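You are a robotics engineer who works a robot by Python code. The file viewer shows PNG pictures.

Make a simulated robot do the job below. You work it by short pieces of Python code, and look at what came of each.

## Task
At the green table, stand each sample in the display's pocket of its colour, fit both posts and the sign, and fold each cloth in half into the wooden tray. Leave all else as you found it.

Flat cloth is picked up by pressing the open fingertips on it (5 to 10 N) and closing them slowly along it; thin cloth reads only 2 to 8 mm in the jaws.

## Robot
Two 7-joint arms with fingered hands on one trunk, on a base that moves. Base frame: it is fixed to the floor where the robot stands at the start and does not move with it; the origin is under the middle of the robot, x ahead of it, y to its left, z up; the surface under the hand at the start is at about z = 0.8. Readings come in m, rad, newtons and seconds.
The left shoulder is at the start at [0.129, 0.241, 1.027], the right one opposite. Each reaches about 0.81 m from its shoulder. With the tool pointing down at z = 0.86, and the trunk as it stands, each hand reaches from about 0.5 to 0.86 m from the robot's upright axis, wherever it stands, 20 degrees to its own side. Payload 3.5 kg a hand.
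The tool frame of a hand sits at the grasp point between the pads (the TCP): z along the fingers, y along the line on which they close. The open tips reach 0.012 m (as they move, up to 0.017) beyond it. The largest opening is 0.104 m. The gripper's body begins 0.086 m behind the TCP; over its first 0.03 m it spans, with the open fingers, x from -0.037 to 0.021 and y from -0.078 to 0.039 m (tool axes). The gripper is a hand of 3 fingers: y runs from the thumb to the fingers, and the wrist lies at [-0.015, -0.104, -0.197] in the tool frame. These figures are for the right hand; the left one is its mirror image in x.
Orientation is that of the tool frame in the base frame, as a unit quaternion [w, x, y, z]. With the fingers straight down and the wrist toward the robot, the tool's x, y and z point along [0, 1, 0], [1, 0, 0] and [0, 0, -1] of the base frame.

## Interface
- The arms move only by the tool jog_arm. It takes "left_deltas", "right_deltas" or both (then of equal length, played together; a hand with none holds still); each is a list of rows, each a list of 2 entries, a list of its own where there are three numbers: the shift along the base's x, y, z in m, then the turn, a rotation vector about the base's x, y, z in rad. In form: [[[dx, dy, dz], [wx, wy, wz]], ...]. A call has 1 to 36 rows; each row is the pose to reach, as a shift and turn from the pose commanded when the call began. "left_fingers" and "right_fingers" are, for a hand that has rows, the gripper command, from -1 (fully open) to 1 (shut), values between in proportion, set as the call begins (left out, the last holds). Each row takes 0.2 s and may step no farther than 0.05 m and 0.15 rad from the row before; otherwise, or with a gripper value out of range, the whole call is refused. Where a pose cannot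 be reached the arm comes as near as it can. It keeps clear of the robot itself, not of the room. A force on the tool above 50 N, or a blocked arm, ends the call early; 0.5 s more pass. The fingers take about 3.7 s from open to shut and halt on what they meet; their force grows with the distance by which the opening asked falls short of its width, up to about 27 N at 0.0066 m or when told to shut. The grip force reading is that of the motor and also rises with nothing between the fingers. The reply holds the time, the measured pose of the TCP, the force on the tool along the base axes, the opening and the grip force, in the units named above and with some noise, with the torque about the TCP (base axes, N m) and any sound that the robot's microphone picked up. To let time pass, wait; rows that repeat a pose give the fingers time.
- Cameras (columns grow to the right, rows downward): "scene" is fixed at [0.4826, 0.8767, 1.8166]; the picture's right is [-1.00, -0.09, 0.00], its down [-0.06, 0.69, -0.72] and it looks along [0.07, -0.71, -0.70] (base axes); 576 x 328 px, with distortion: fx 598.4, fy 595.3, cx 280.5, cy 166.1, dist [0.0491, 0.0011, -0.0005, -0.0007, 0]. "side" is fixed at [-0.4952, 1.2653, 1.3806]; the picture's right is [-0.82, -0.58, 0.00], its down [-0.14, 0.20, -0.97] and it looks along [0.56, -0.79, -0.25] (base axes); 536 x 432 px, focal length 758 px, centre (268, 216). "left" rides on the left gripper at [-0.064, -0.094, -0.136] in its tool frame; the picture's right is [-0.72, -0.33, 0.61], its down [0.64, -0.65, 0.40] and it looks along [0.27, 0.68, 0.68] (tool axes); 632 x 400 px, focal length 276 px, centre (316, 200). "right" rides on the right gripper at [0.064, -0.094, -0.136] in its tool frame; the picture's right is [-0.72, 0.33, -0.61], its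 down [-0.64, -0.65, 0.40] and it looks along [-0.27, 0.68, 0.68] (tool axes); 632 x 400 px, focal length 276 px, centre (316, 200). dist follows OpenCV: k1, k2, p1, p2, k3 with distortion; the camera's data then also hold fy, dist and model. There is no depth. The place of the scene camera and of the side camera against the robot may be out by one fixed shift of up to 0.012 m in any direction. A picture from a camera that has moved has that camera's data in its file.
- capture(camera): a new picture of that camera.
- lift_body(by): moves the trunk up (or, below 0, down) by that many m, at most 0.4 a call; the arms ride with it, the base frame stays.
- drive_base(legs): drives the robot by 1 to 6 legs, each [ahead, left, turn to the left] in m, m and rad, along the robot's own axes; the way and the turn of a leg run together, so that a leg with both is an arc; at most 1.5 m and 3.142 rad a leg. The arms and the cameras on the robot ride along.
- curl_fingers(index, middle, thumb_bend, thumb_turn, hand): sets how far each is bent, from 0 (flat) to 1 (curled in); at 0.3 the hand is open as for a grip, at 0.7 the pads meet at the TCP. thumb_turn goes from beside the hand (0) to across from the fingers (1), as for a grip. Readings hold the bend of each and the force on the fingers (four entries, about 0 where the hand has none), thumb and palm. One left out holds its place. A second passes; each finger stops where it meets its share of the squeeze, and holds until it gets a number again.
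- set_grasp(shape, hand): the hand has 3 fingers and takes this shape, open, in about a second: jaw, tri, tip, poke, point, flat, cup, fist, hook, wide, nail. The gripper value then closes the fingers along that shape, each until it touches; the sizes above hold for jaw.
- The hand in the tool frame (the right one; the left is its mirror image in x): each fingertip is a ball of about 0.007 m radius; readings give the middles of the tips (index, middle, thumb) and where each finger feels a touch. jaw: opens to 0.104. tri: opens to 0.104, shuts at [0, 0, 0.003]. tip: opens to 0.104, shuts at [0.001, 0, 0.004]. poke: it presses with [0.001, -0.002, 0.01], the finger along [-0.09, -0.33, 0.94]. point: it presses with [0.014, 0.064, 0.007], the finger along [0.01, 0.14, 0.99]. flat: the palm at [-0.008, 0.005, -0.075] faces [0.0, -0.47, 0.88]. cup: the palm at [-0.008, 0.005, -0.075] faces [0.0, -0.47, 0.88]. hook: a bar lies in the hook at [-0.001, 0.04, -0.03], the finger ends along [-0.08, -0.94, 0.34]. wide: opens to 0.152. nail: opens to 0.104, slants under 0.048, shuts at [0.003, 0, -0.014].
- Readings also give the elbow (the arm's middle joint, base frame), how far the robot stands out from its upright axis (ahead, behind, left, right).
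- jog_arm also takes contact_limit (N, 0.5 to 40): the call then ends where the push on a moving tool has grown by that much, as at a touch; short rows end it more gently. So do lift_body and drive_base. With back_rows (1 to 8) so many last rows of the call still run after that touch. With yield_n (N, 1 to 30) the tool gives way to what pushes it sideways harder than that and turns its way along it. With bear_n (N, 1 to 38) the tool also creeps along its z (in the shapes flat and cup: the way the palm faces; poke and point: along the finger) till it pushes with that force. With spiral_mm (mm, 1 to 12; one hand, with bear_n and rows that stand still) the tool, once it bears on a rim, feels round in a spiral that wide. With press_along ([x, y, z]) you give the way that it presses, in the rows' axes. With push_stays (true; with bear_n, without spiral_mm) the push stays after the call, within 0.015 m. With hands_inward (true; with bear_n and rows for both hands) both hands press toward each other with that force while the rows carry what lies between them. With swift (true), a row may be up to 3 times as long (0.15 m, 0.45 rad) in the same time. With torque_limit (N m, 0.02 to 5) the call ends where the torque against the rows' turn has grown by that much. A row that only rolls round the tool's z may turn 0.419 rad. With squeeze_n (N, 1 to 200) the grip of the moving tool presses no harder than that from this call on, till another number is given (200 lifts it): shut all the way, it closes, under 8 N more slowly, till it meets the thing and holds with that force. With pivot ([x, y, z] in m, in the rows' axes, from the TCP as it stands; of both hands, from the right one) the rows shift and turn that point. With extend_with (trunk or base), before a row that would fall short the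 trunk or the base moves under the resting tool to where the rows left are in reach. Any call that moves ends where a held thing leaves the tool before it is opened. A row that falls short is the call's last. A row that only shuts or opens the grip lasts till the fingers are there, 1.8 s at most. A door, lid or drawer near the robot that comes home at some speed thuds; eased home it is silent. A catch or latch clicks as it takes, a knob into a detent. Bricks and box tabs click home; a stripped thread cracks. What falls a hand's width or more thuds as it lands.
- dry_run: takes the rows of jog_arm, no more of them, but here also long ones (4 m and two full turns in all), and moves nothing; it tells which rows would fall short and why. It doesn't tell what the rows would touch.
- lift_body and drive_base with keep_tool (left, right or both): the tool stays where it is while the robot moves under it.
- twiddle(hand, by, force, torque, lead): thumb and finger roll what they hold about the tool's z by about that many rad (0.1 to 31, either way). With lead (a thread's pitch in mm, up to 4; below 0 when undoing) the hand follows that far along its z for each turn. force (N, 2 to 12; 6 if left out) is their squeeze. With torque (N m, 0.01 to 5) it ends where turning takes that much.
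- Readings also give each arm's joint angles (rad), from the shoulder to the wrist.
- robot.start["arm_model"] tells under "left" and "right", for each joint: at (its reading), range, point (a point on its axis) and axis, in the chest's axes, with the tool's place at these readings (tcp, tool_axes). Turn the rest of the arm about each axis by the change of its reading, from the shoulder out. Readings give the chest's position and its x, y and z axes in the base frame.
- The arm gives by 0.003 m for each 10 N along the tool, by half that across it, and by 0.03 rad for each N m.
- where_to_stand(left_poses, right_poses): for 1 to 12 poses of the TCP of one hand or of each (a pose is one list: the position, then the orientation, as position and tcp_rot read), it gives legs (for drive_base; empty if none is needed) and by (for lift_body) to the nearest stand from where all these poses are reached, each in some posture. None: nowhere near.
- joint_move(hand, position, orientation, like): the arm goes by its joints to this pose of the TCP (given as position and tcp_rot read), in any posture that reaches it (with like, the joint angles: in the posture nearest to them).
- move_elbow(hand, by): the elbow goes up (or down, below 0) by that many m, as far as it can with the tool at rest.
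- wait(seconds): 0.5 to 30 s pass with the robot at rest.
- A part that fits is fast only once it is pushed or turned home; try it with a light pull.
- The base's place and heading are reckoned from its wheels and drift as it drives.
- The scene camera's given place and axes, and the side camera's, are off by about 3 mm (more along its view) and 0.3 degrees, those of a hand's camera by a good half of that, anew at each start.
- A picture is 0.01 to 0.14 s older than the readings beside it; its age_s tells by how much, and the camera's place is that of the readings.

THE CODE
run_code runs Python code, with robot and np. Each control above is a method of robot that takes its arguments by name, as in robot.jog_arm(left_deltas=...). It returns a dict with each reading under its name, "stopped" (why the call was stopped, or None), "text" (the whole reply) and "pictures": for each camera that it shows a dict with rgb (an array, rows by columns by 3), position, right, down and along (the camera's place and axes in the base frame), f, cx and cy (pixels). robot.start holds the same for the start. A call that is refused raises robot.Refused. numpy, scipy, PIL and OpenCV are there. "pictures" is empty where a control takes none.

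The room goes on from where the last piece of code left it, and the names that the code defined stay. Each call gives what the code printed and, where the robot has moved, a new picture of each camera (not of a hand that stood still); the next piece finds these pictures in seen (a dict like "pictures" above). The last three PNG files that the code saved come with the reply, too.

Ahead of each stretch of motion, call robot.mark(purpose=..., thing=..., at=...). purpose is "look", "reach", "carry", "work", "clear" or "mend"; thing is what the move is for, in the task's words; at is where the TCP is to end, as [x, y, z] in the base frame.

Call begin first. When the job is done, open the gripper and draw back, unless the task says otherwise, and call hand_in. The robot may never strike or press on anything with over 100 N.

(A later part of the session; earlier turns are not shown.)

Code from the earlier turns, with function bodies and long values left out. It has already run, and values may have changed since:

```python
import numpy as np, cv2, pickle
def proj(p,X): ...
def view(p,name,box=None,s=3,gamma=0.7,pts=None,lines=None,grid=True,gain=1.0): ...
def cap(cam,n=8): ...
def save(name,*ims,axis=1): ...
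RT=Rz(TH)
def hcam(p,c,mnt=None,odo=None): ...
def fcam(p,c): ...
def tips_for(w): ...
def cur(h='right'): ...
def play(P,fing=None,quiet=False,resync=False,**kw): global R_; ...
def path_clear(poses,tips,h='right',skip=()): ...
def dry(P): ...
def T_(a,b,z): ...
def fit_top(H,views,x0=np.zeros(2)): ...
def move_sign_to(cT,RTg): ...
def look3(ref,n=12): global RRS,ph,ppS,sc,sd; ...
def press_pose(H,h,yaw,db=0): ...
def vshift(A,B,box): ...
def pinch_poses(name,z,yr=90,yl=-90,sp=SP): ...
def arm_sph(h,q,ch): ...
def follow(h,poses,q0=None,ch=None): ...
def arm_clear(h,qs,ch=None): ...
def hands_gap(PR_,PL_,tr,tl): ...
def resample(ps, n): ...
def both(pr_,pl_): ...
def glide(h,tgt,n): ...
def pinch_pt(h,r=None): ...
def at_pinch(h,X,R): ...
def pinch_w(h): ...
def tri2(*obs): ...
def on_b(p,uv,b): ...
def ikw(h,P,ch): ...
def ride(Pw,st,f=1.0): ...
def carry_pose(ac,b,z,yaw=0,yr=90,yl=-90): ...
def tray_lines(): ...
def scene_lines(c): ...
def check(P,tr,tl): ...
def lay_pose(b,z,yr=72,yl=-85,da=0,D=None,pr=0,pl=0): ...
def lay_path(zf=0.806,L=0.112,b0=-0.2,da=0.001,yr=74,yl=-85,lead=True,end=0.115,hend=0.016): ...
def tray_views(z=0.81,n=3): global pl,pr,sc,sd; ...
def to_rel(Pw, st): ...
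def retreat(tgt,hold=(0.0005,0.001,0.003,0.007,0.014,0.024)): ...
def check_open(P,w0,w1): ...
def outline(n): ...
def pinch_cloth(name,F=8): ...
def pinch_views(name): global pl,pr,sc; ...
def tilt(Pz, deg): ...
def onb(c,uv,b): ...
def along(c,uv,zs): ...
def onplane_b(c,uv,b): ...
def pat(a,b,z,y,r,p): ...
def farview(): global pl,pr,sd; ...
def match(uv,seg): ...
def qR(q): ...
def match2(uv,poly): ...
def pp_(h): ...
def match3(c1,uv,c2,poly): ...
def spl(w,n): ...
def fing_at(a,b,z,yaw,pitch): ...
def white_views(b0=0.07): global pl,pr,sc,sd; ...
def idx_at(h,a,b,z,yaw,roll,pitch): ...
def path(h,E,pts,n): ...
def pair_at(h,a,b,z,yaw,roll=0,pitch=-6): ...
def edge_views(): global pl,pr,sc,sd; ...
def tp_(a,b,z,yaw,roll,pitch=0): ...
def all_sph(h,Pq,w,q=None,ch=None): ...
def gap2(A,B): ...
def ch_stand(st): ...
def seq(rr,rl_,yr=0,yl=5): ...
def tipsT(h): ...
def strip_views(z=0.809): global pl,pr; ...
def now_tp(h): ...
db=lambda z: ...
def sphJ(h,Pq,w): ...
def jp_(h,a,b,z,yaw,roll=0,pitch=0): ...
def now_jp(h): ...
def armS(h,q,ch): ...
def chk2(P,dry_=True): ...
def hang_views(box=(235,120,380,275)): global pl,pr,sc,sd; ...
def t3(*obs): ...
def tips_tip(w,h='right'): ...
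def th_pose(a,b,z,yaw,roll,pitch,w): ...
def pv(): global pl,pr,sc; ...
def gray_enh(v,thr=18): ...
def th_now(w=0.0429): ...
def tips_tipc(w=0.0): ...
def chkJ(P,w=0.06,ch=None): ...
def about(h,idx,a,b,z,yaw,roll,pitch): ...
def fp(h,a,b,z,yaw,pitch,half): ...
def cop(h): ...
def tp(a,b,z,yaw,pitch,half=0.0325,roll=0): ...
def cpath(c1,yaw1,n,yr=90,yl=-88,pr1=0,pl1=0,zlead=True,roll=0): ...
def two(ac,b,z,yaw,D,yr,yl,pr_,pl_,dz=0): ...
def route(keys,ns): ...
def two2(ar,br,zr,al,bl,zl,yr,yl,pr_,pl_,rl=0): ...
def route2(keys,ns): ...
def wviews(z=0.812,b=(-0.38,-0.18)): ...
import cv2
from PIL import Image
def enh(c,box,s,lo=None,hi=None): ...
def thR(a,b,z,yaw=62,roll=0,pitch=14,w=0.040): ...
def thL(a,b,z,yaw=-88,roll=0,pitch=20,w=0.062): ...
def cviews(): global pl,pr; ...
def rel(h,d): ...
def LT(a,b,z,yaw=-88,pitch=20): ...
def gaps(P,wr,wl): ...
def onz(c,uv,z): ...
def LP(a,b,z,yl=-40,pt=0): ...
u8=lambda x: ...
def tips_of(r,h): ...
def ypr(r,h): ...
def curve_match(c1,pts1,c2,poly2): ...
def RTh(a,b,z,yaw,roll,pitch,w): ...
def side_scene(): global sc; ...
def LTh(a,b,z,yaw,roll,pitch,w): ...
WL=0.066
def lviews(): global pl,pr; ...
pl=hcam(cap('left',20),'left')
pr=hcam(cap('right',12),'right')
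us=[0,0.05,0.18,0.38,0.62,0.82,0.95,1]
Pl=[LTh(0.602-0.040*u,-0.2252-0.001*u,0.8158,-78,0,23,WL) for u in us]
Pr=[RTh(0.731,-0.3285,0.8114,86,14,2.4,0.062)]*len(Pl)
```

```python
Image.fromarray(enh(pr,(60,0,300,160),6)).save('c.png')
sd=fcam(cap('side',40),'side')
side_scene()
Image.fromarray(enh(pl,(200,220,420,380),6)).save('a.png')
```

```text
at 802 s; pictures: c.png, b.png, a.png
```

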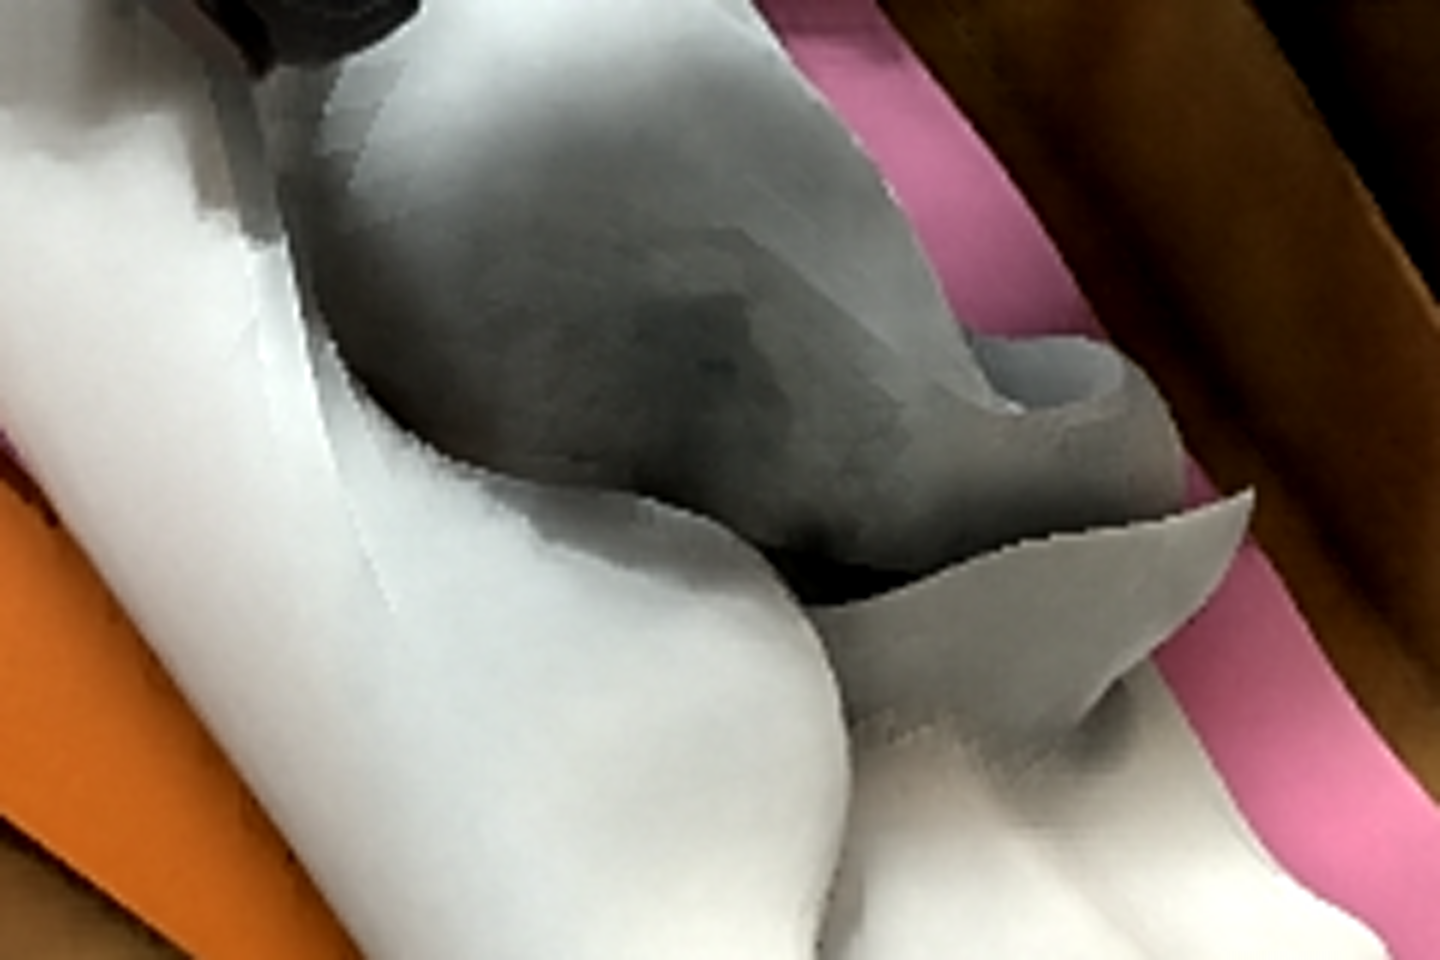

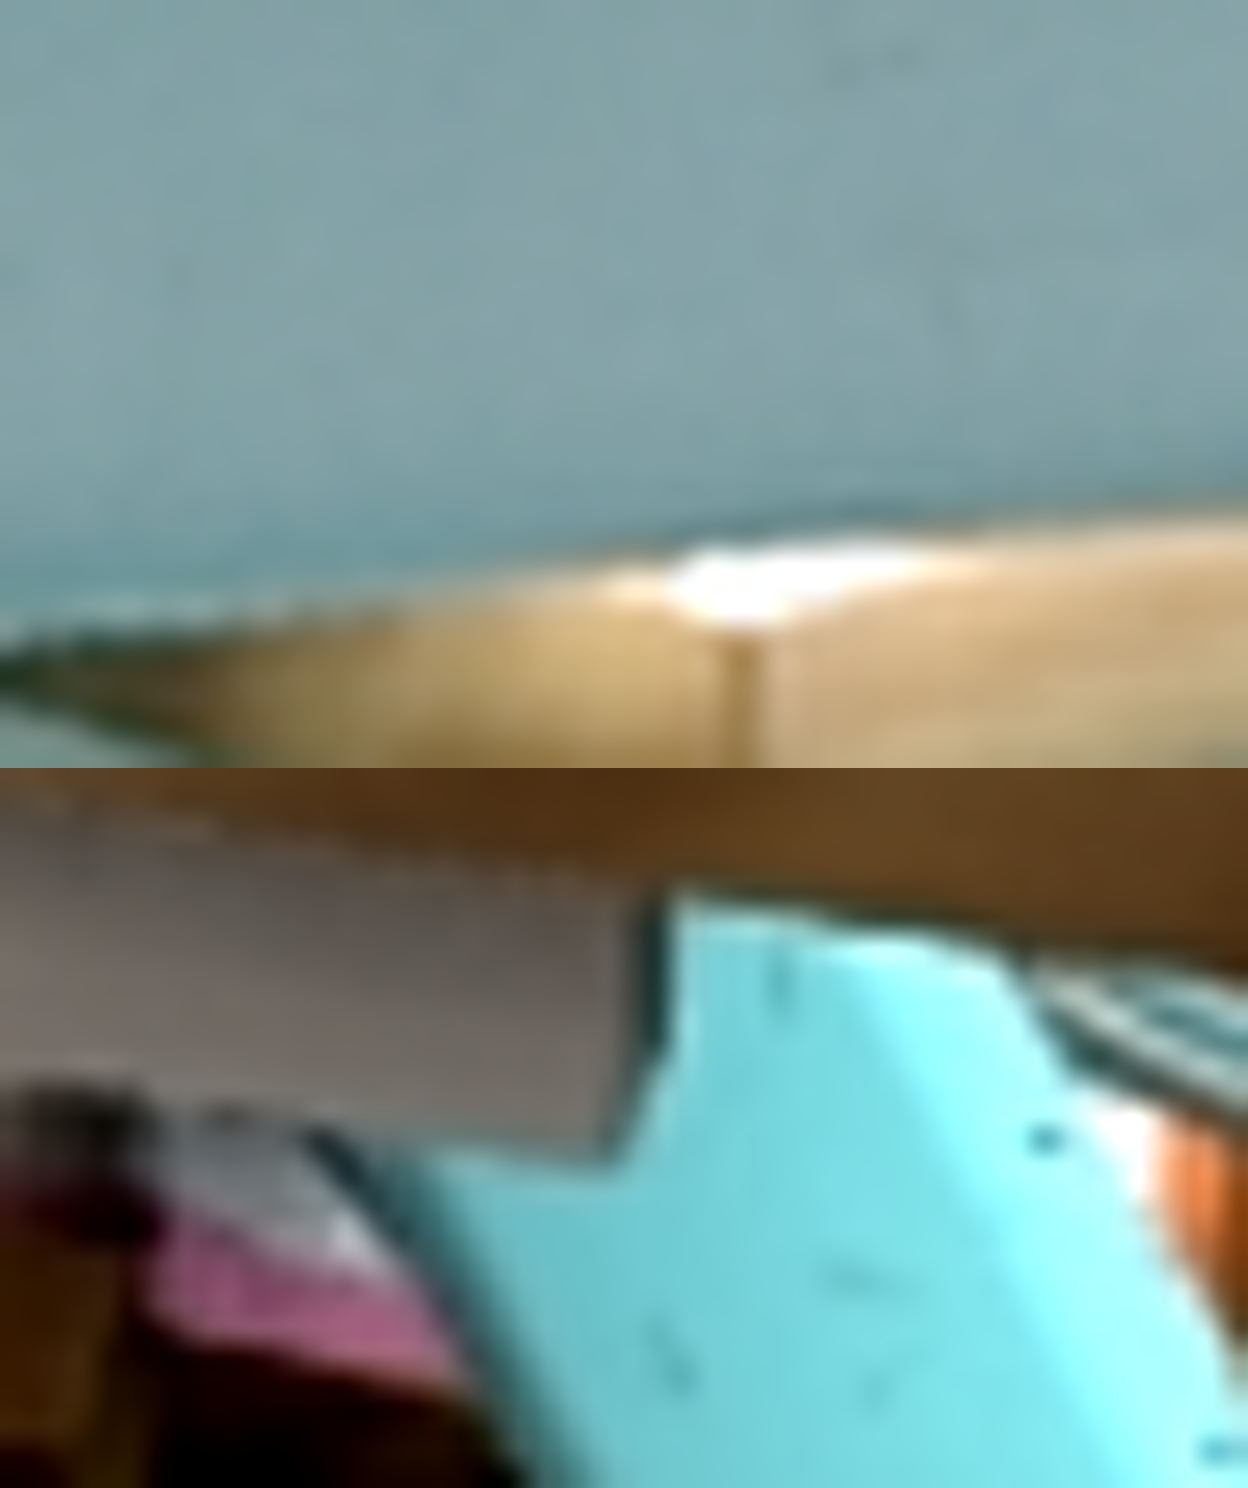

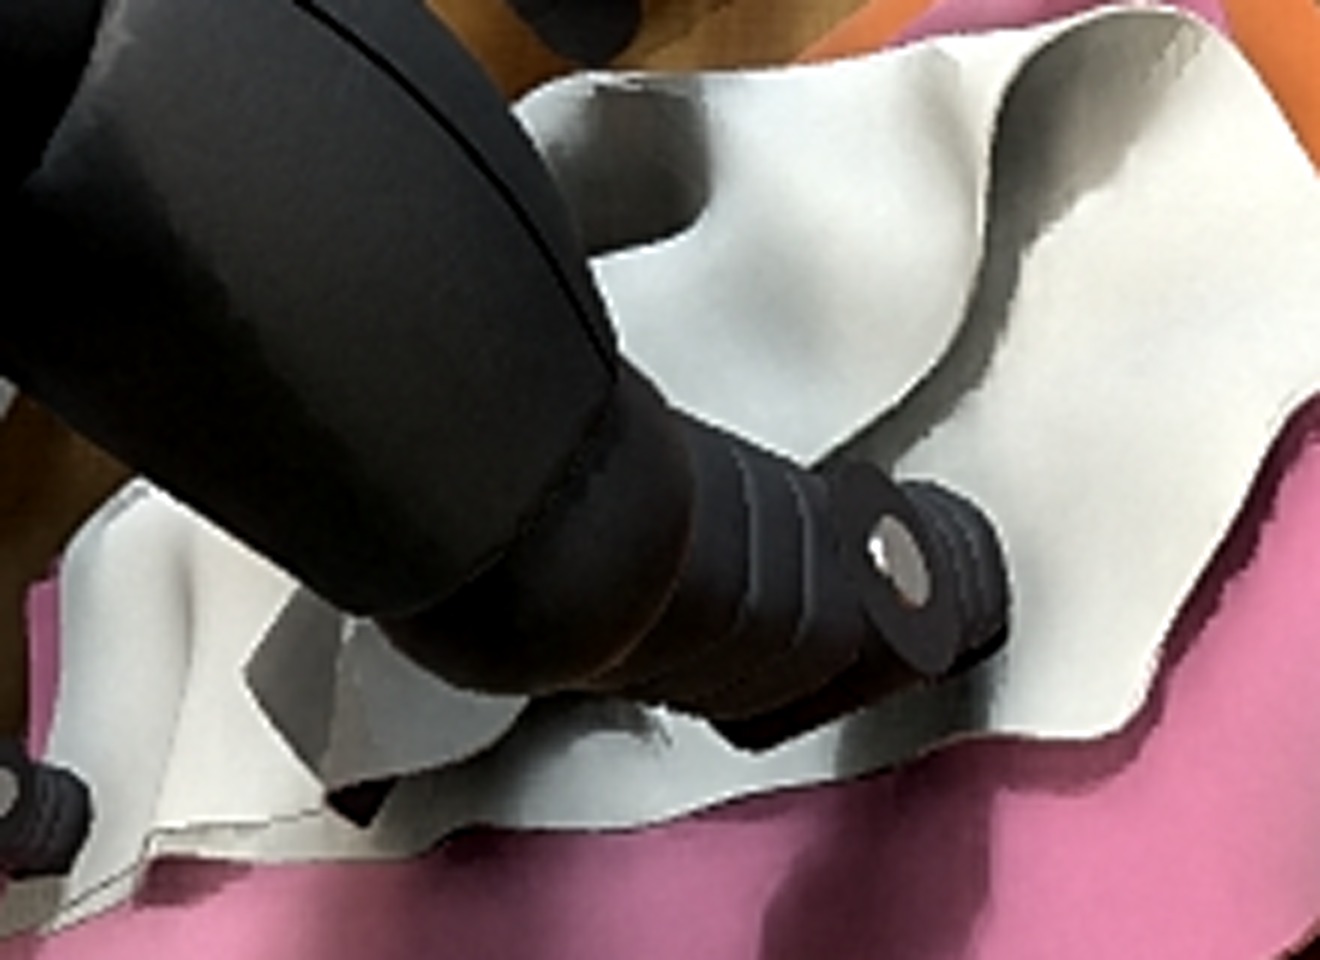

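```python
def RP(x,y): return (60+x/6,y/6)
def LP(x,y): return (200+x/6,220+y/6)
for n,p in dict(dark=(720,350),dart=(740,235),dart2=(900,410),edge1=(750,180),edge2=(880,300),base=(1020,410),leftb=(350,190),l2=(400,100),bowl=(560,400)).items():
    print(n,(onz(pr,RP(*p),0.813)@RT).round(4))
print('fin tip',t3([pr,pl],[RP(1253,490),LP(245,668)]) if False else '')
print('cams',(pr['position']@RT).round(3),(pl['position']@RT).round(3))
# overlay candidates
im=enh(pr,(60,0,300,160),6).copy(); im2=enh(pl,(200,220,420,380),6).copy()
for a in (0.58,0.59,0.60,0.61,0.62):
    for b in (-0.22,-0.23,-0.24,-0.25,-0.26,-0.27):
        u=proj(pr,T_(a,b,0.813))[0]; cv2.circle(im,(int((u[0]-60)*6),int(u[1]*6)),4,(255,0,0) if (a==0.60 and b==-0.24) else (0,0,255),-1)
Image.fromarray(im).save('c.png')
```

```text
dark [ 0.6423 -0.1452  0.813 ]
dart [ 0.6335 -0.1344  0.813 ]
dart2 [ 0.651  -0.1295  0.813 ]
edge1 [ 0.6291 -0.1289  0.813 ]
edge2 [ 0.6413 -0.1226  0.813 ]
base [ 0.6544 -0.1133  0.813 ]
leftb [ 0.6261 -0.1677  0.813 ]
l2 [ 0.6202 -0.1582  0.813 ]
bowl [ 0.643  -0.1635  0.813 ]
fin tip 
cams [ 0.629 -0.383  0.93 ] [ 0.478 -0.137  0.925]
at 802 s; pictures: c.png
```

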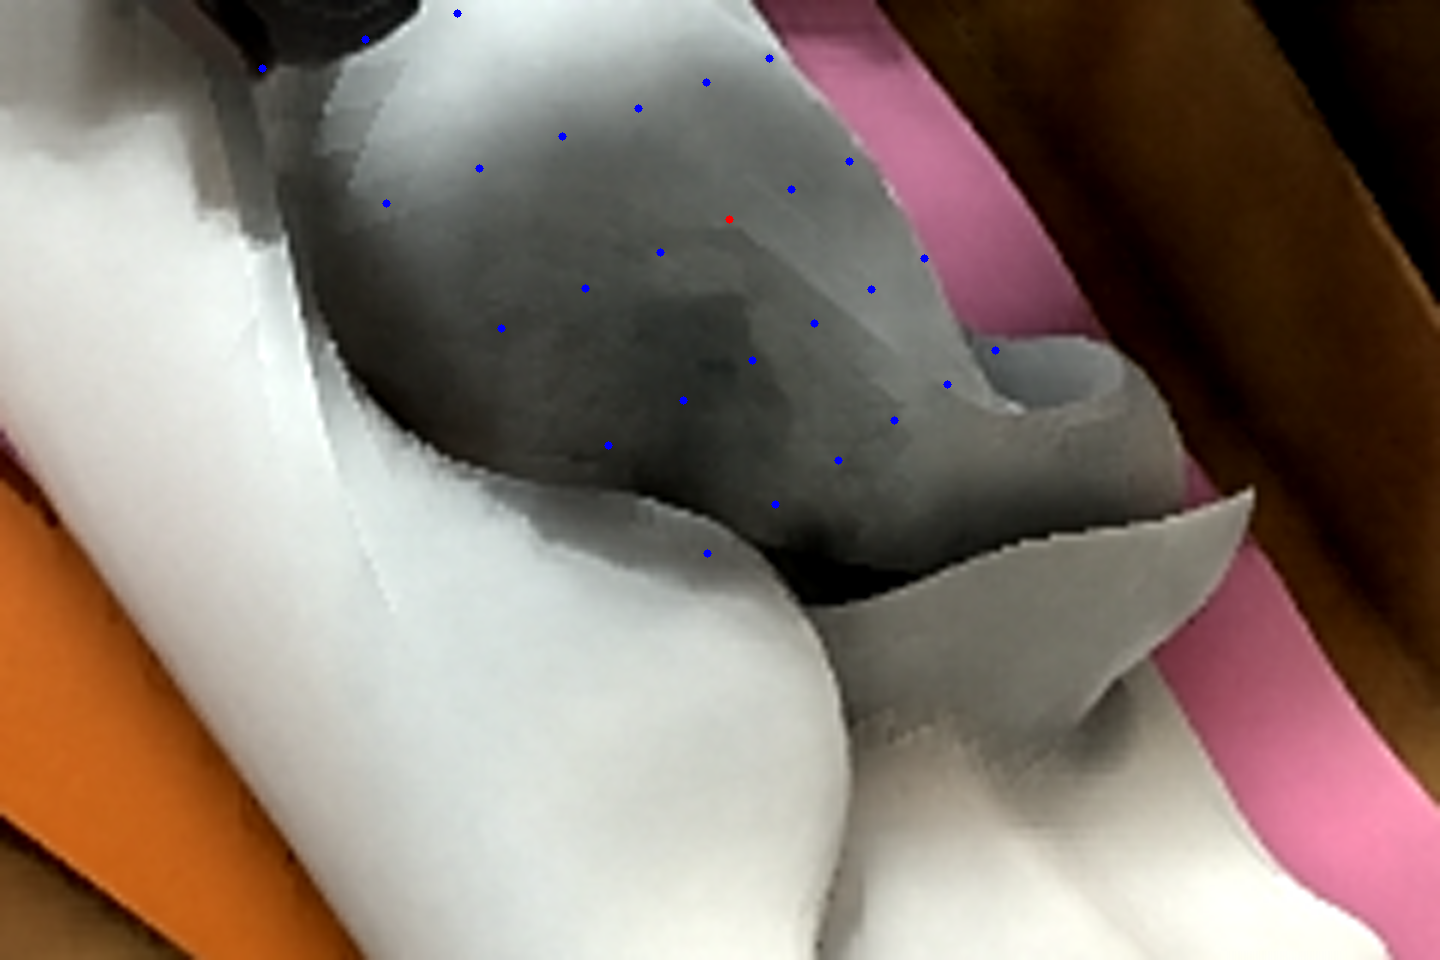

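```python
E=LTh(0.602,-0.250,0.834,-78,0,23,WL)
P=[LTh(0.563,-0.2265,0.824,-78,0,23,WL),LTh(0.568,-0.230,0.835,-78,0,23,WL),LTh(0.582,-0.239,0.840,-78,0,23,WL),LTh(0.596,-0.247,0.838,-78,0,23,WL),E]
PP={'left':P+[LTh(0.604,-0.25,0.8153,-78,0,23,WL)],'right':[cur('right')]*6}
print(gaps(PP,0.066,WL))
print(dry({'left':P}))
print(path_clear(PP['left'],tips_for(WL)*[-1,1,1],'left',skip=('table',)))
```

```text
([82, 74, 59, 44, 39, 42], (24, 'wall', 0), (25, 'blockR', 5))
every row is in reach
((32.0, 'trayL', 'thumb1'), 0)
at 802 s; pictures: scene, side
```

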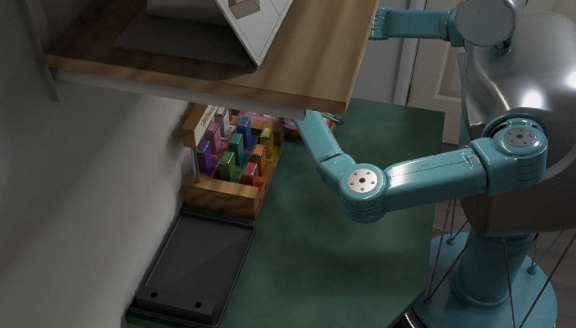

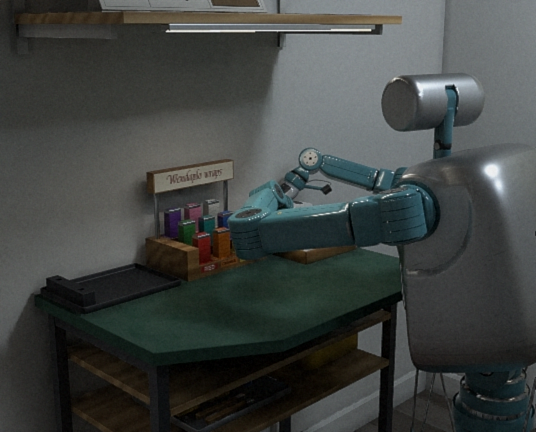

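```python
robot.mark(purpose='mend',thing='white cloth',at=[float(x) for x in E[0]])
play({'left':P})
lviews()
Image.fromarray(enh(pr,(60,0,300,160),6)).save('c.png')
print(tipsT('left'))
```

```text
left err mm [-0.1  0.   1.1] deg [-0.07  0.14 -0.24]
t 803.4 stopped None
left p [0.5503, -0.3906, 0.8546] F [-0.6, -1.6, 1.3] M [0.33, -0.03, 0.03] w 0.0645 gf 0.0 bend [0.45, 0.44, 0.45, 0.99] ff [0.0, 0.1, 0.0, 0.0, 0.1, 0.0]
left joints allow a turn about the tool's z of: [0.698, -0.349]
[[ 0.611  -0.3237  0.8676]
 [ 0.6282 -0.3221  0.8668]
 [ 0.6016 -0.2488  0.8358]]
at 803 s; pictures: scene, left, side, b.png, a.png, c.png
```

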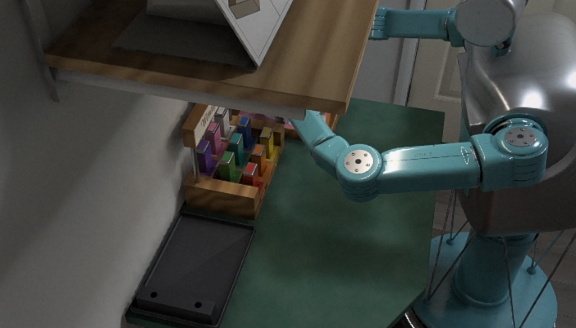

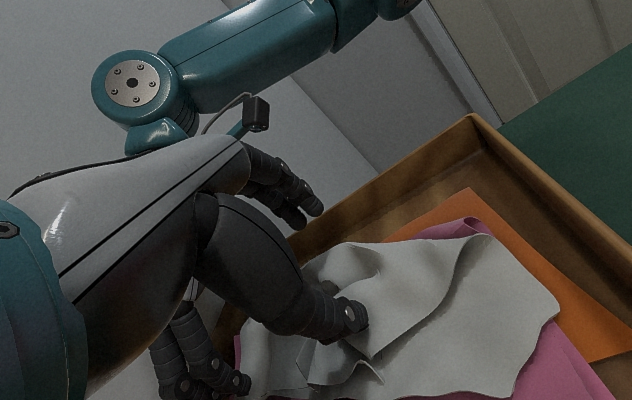

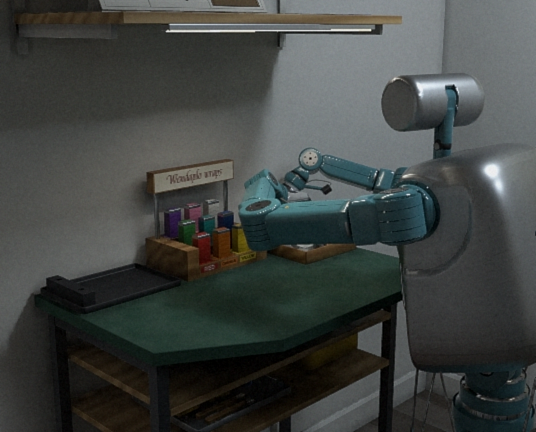

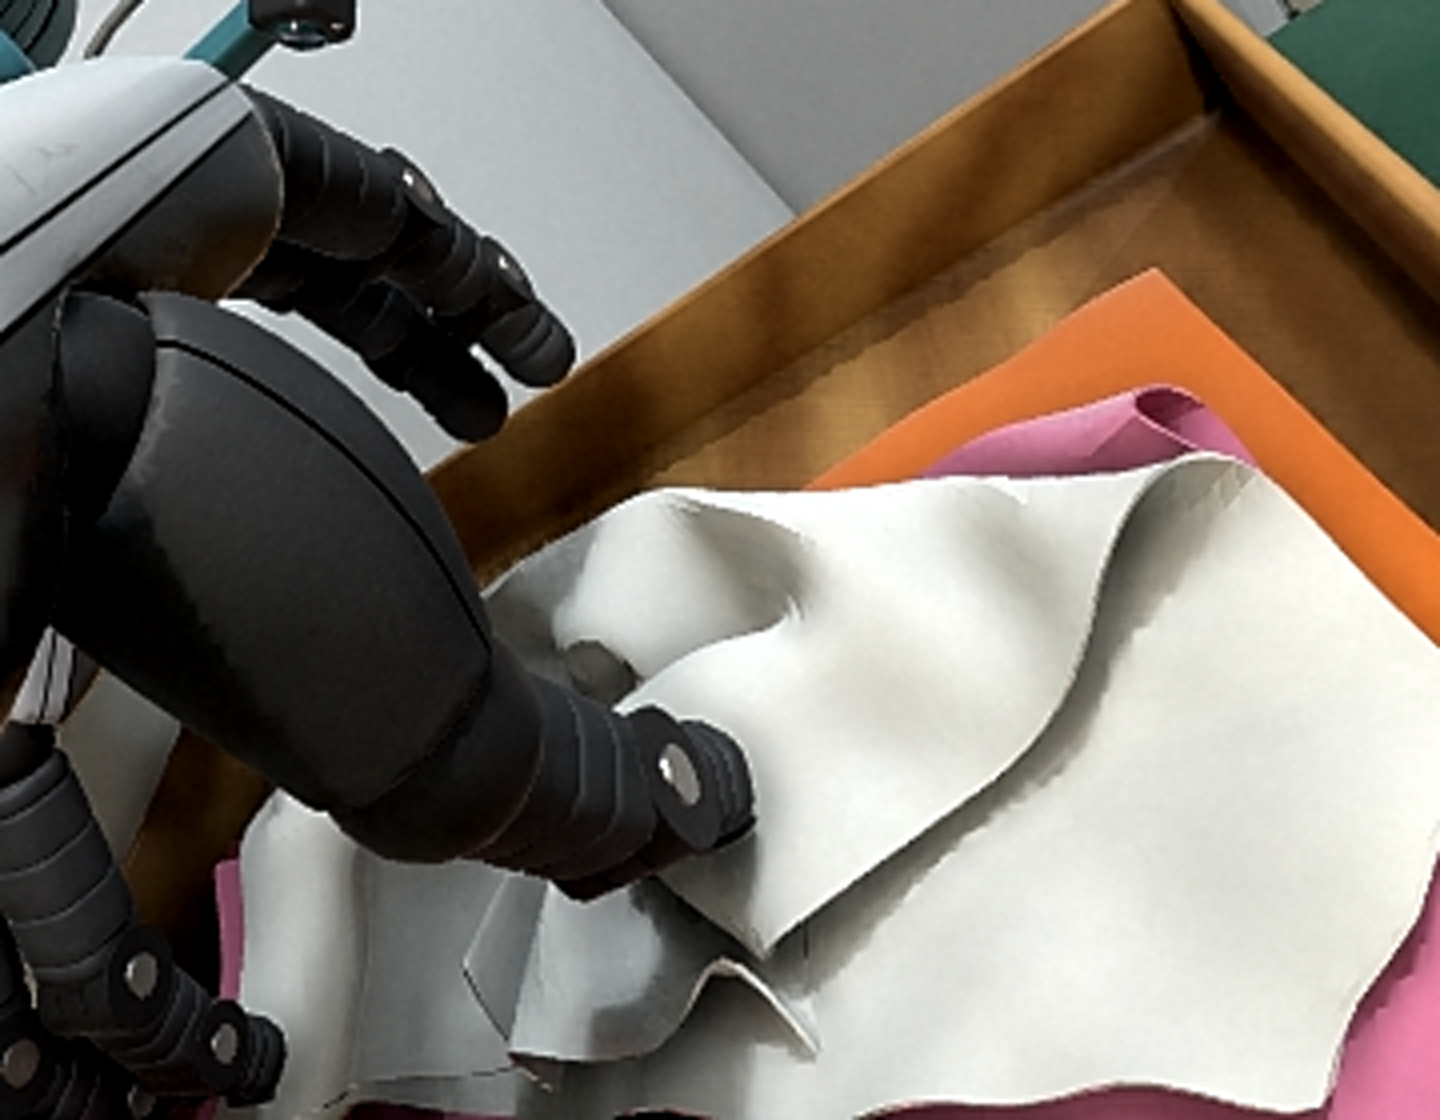

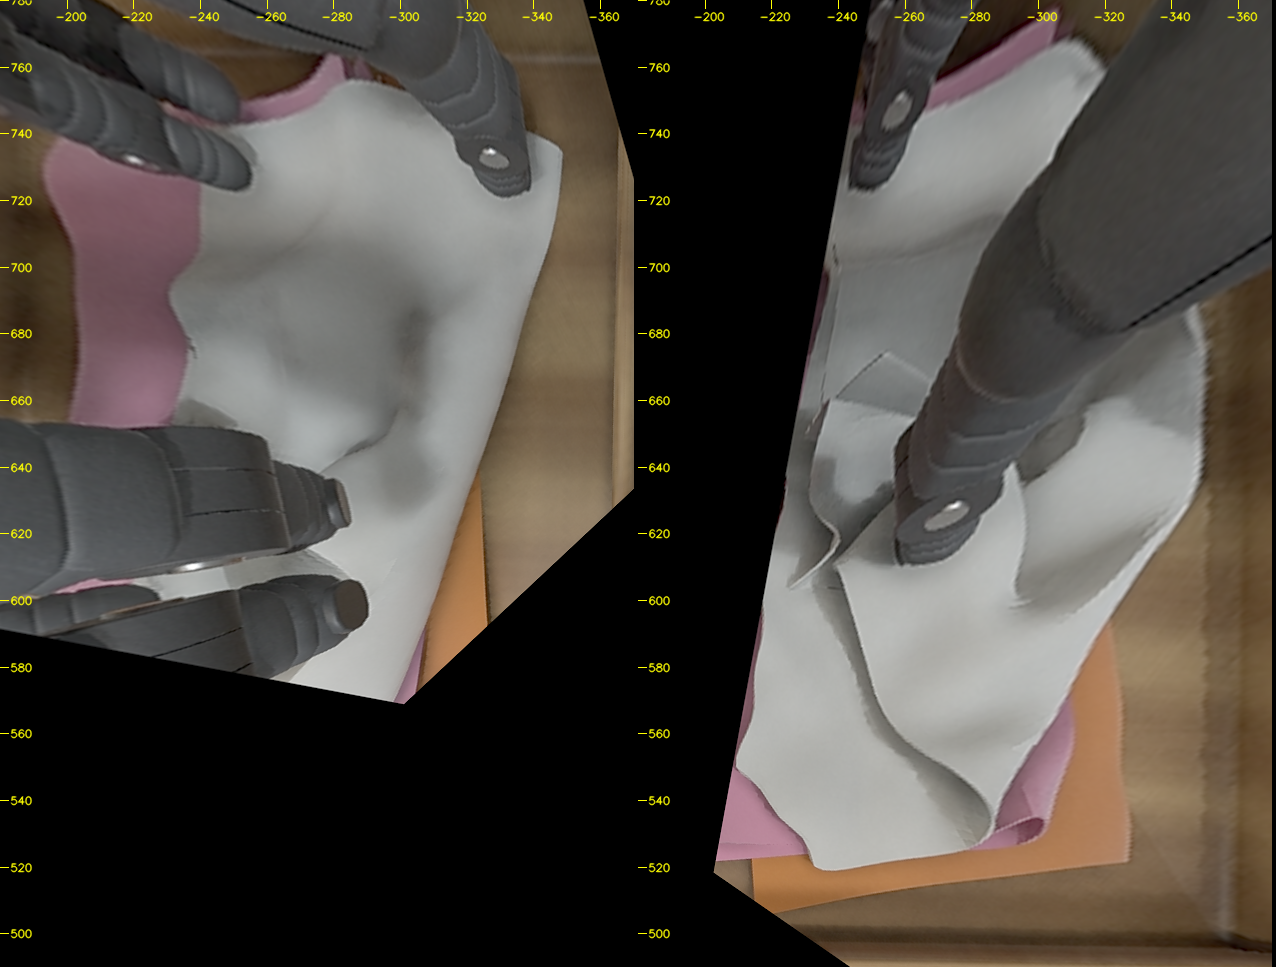

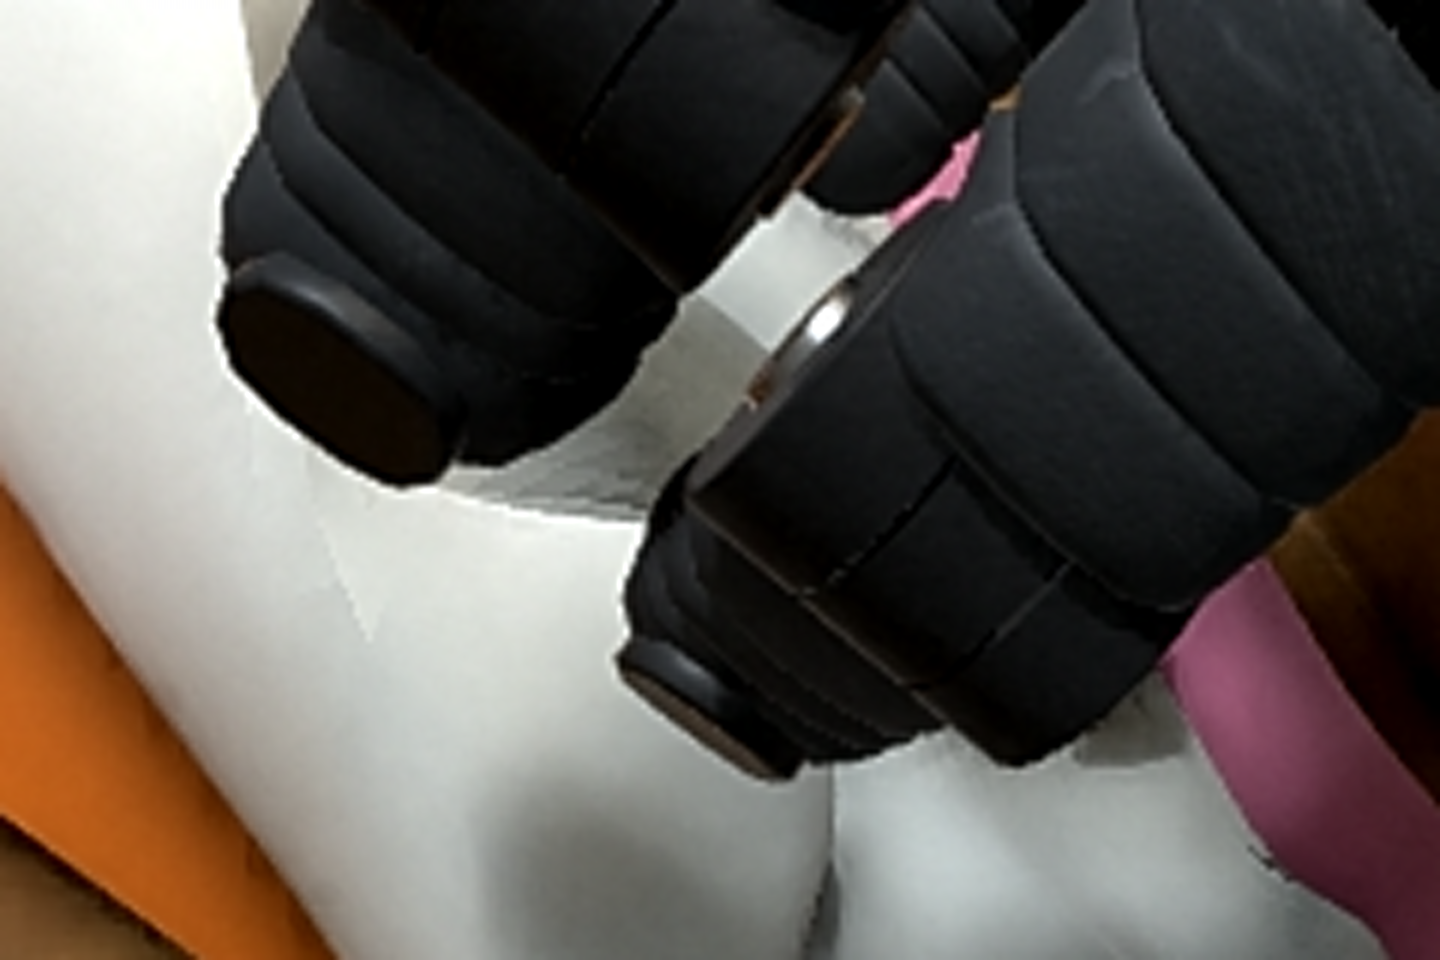

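```python
pl2=hcam(cap('left',30),'left')
Image.fromarray(enh(pl2,(280,300,410,400),11)).save('b.png')
def BP(x,y): return (180+x/4,120+y/4)
for n,p in dict(point=(762,955),tip=(815,1055),crest=(725,965),r1=(510,1055),fin=(465,965),val=(650,1050),under=(660,880)).items():
    print(n,[ (z,np.round(onz(pl2,BP(*p),z),4)[:2].tolist()) for z in (0.811,0.816,0.822,0.83)])
```

```text
point [(0.811, [0.6114, -0.2393]), (0.816, [0.6078, -0.2363]), (0.822, [0.6036, -0.2327]), (0.83, [0.598, -0.2279])]
tip [(0.811, [0.6044, -0.2253]), (0.816, [0.6011, -0.2228]), (0.822, [0.5972, -0.2199]), (0.83, [0.592, -0.2159])]
crest [(0.811, [0.6178, -0.2396]), (0.816, [0.6141, -0.2366]), (0.822, [0.6095, -0.233]), (0.83, [0.6035, -0.2282])]
r1 [(0.811, [0.6605, -0.2372]), (0.816, [0.6551, -0.2343]), (0.822, [0.6487, -0.2308]), (0.83, [0.64, -0.2261])]
fin [(0.811, [0.6745, -0.2544]), (0.816, [0.6686, -0.2508]), (0.822, [0.6615, -0.2465]), (0.83, [0.652, -0.2408])]
val [(0.811, [0.6316, -0.2317]), (0.816, [0.6273, -0.229]), (0.822, [0.6222, -0.2257]), (0.83, [0.6153, -0.2214])]
under [(0.811, [0.6299, -0.2557]), (0.816, [0.6257, -0.2521]), (0.822, [0.6206, -0.2478]), (0.83, [0.6138, -0.242])]
at 803 s; pictures: b.png
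```

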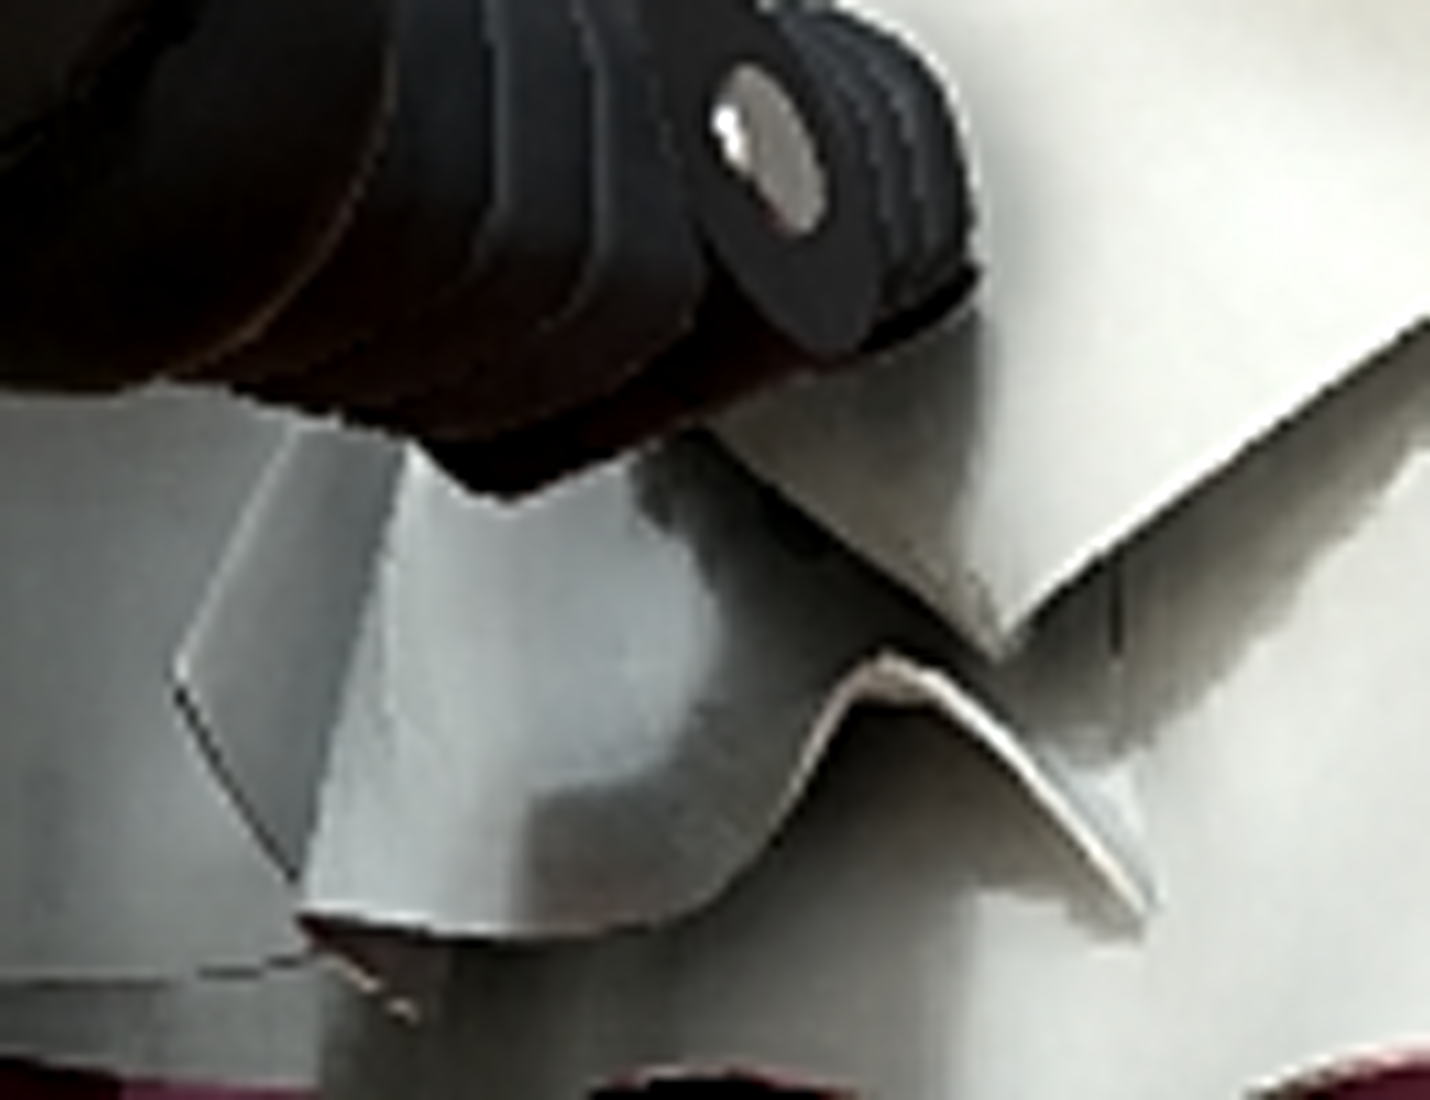

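```python
P=[LTh(0.607,-0.247,0.830,-78,0,23,WL),LTh(0.610,-0.245,0.824,-78,0,23,WL),LTh(0.6105,-0.245,0.820,-78,0,23,WL),LTh(0.6105,-0.245,0.8172,-78,0,23,WL)]
robot.mark(purpose='mend',thing='white cloth',at=[float(x) for x in P[-1][0]])
play({'left':P})
lviews()
Image.fromarray(enh(pl,(280,250,440,400),8)).save('c.png')
print(tipsT('left'))
```

```text
left err mm [-0.2  0.5  1.2] deg [-0.2  -0.06 -0.08]
t 804.8 stopped None
left p [0.5594, -0.3867, 0.8379] F [0.1, -2.2, 2.2] M [0.49, 0.04, -0.05] w 0.0645 gf 0.0 bend [0.45, 0.44, 0.45, 0.99] ff [0.0, 0.0, 0.1, 0.0, 0.0, 0.1]
left joints allow a turn about the tool's z of: [0.524, -0.349]
[[ 0.6194 -0.3182  0.851 ]
 [ 0.6365 -0.3166  0.8502]
 [ 0.6099 -0.2434  0.819 ]]
at 805 s; pictures: scene, left, side, b.png, a.png, c.png
```

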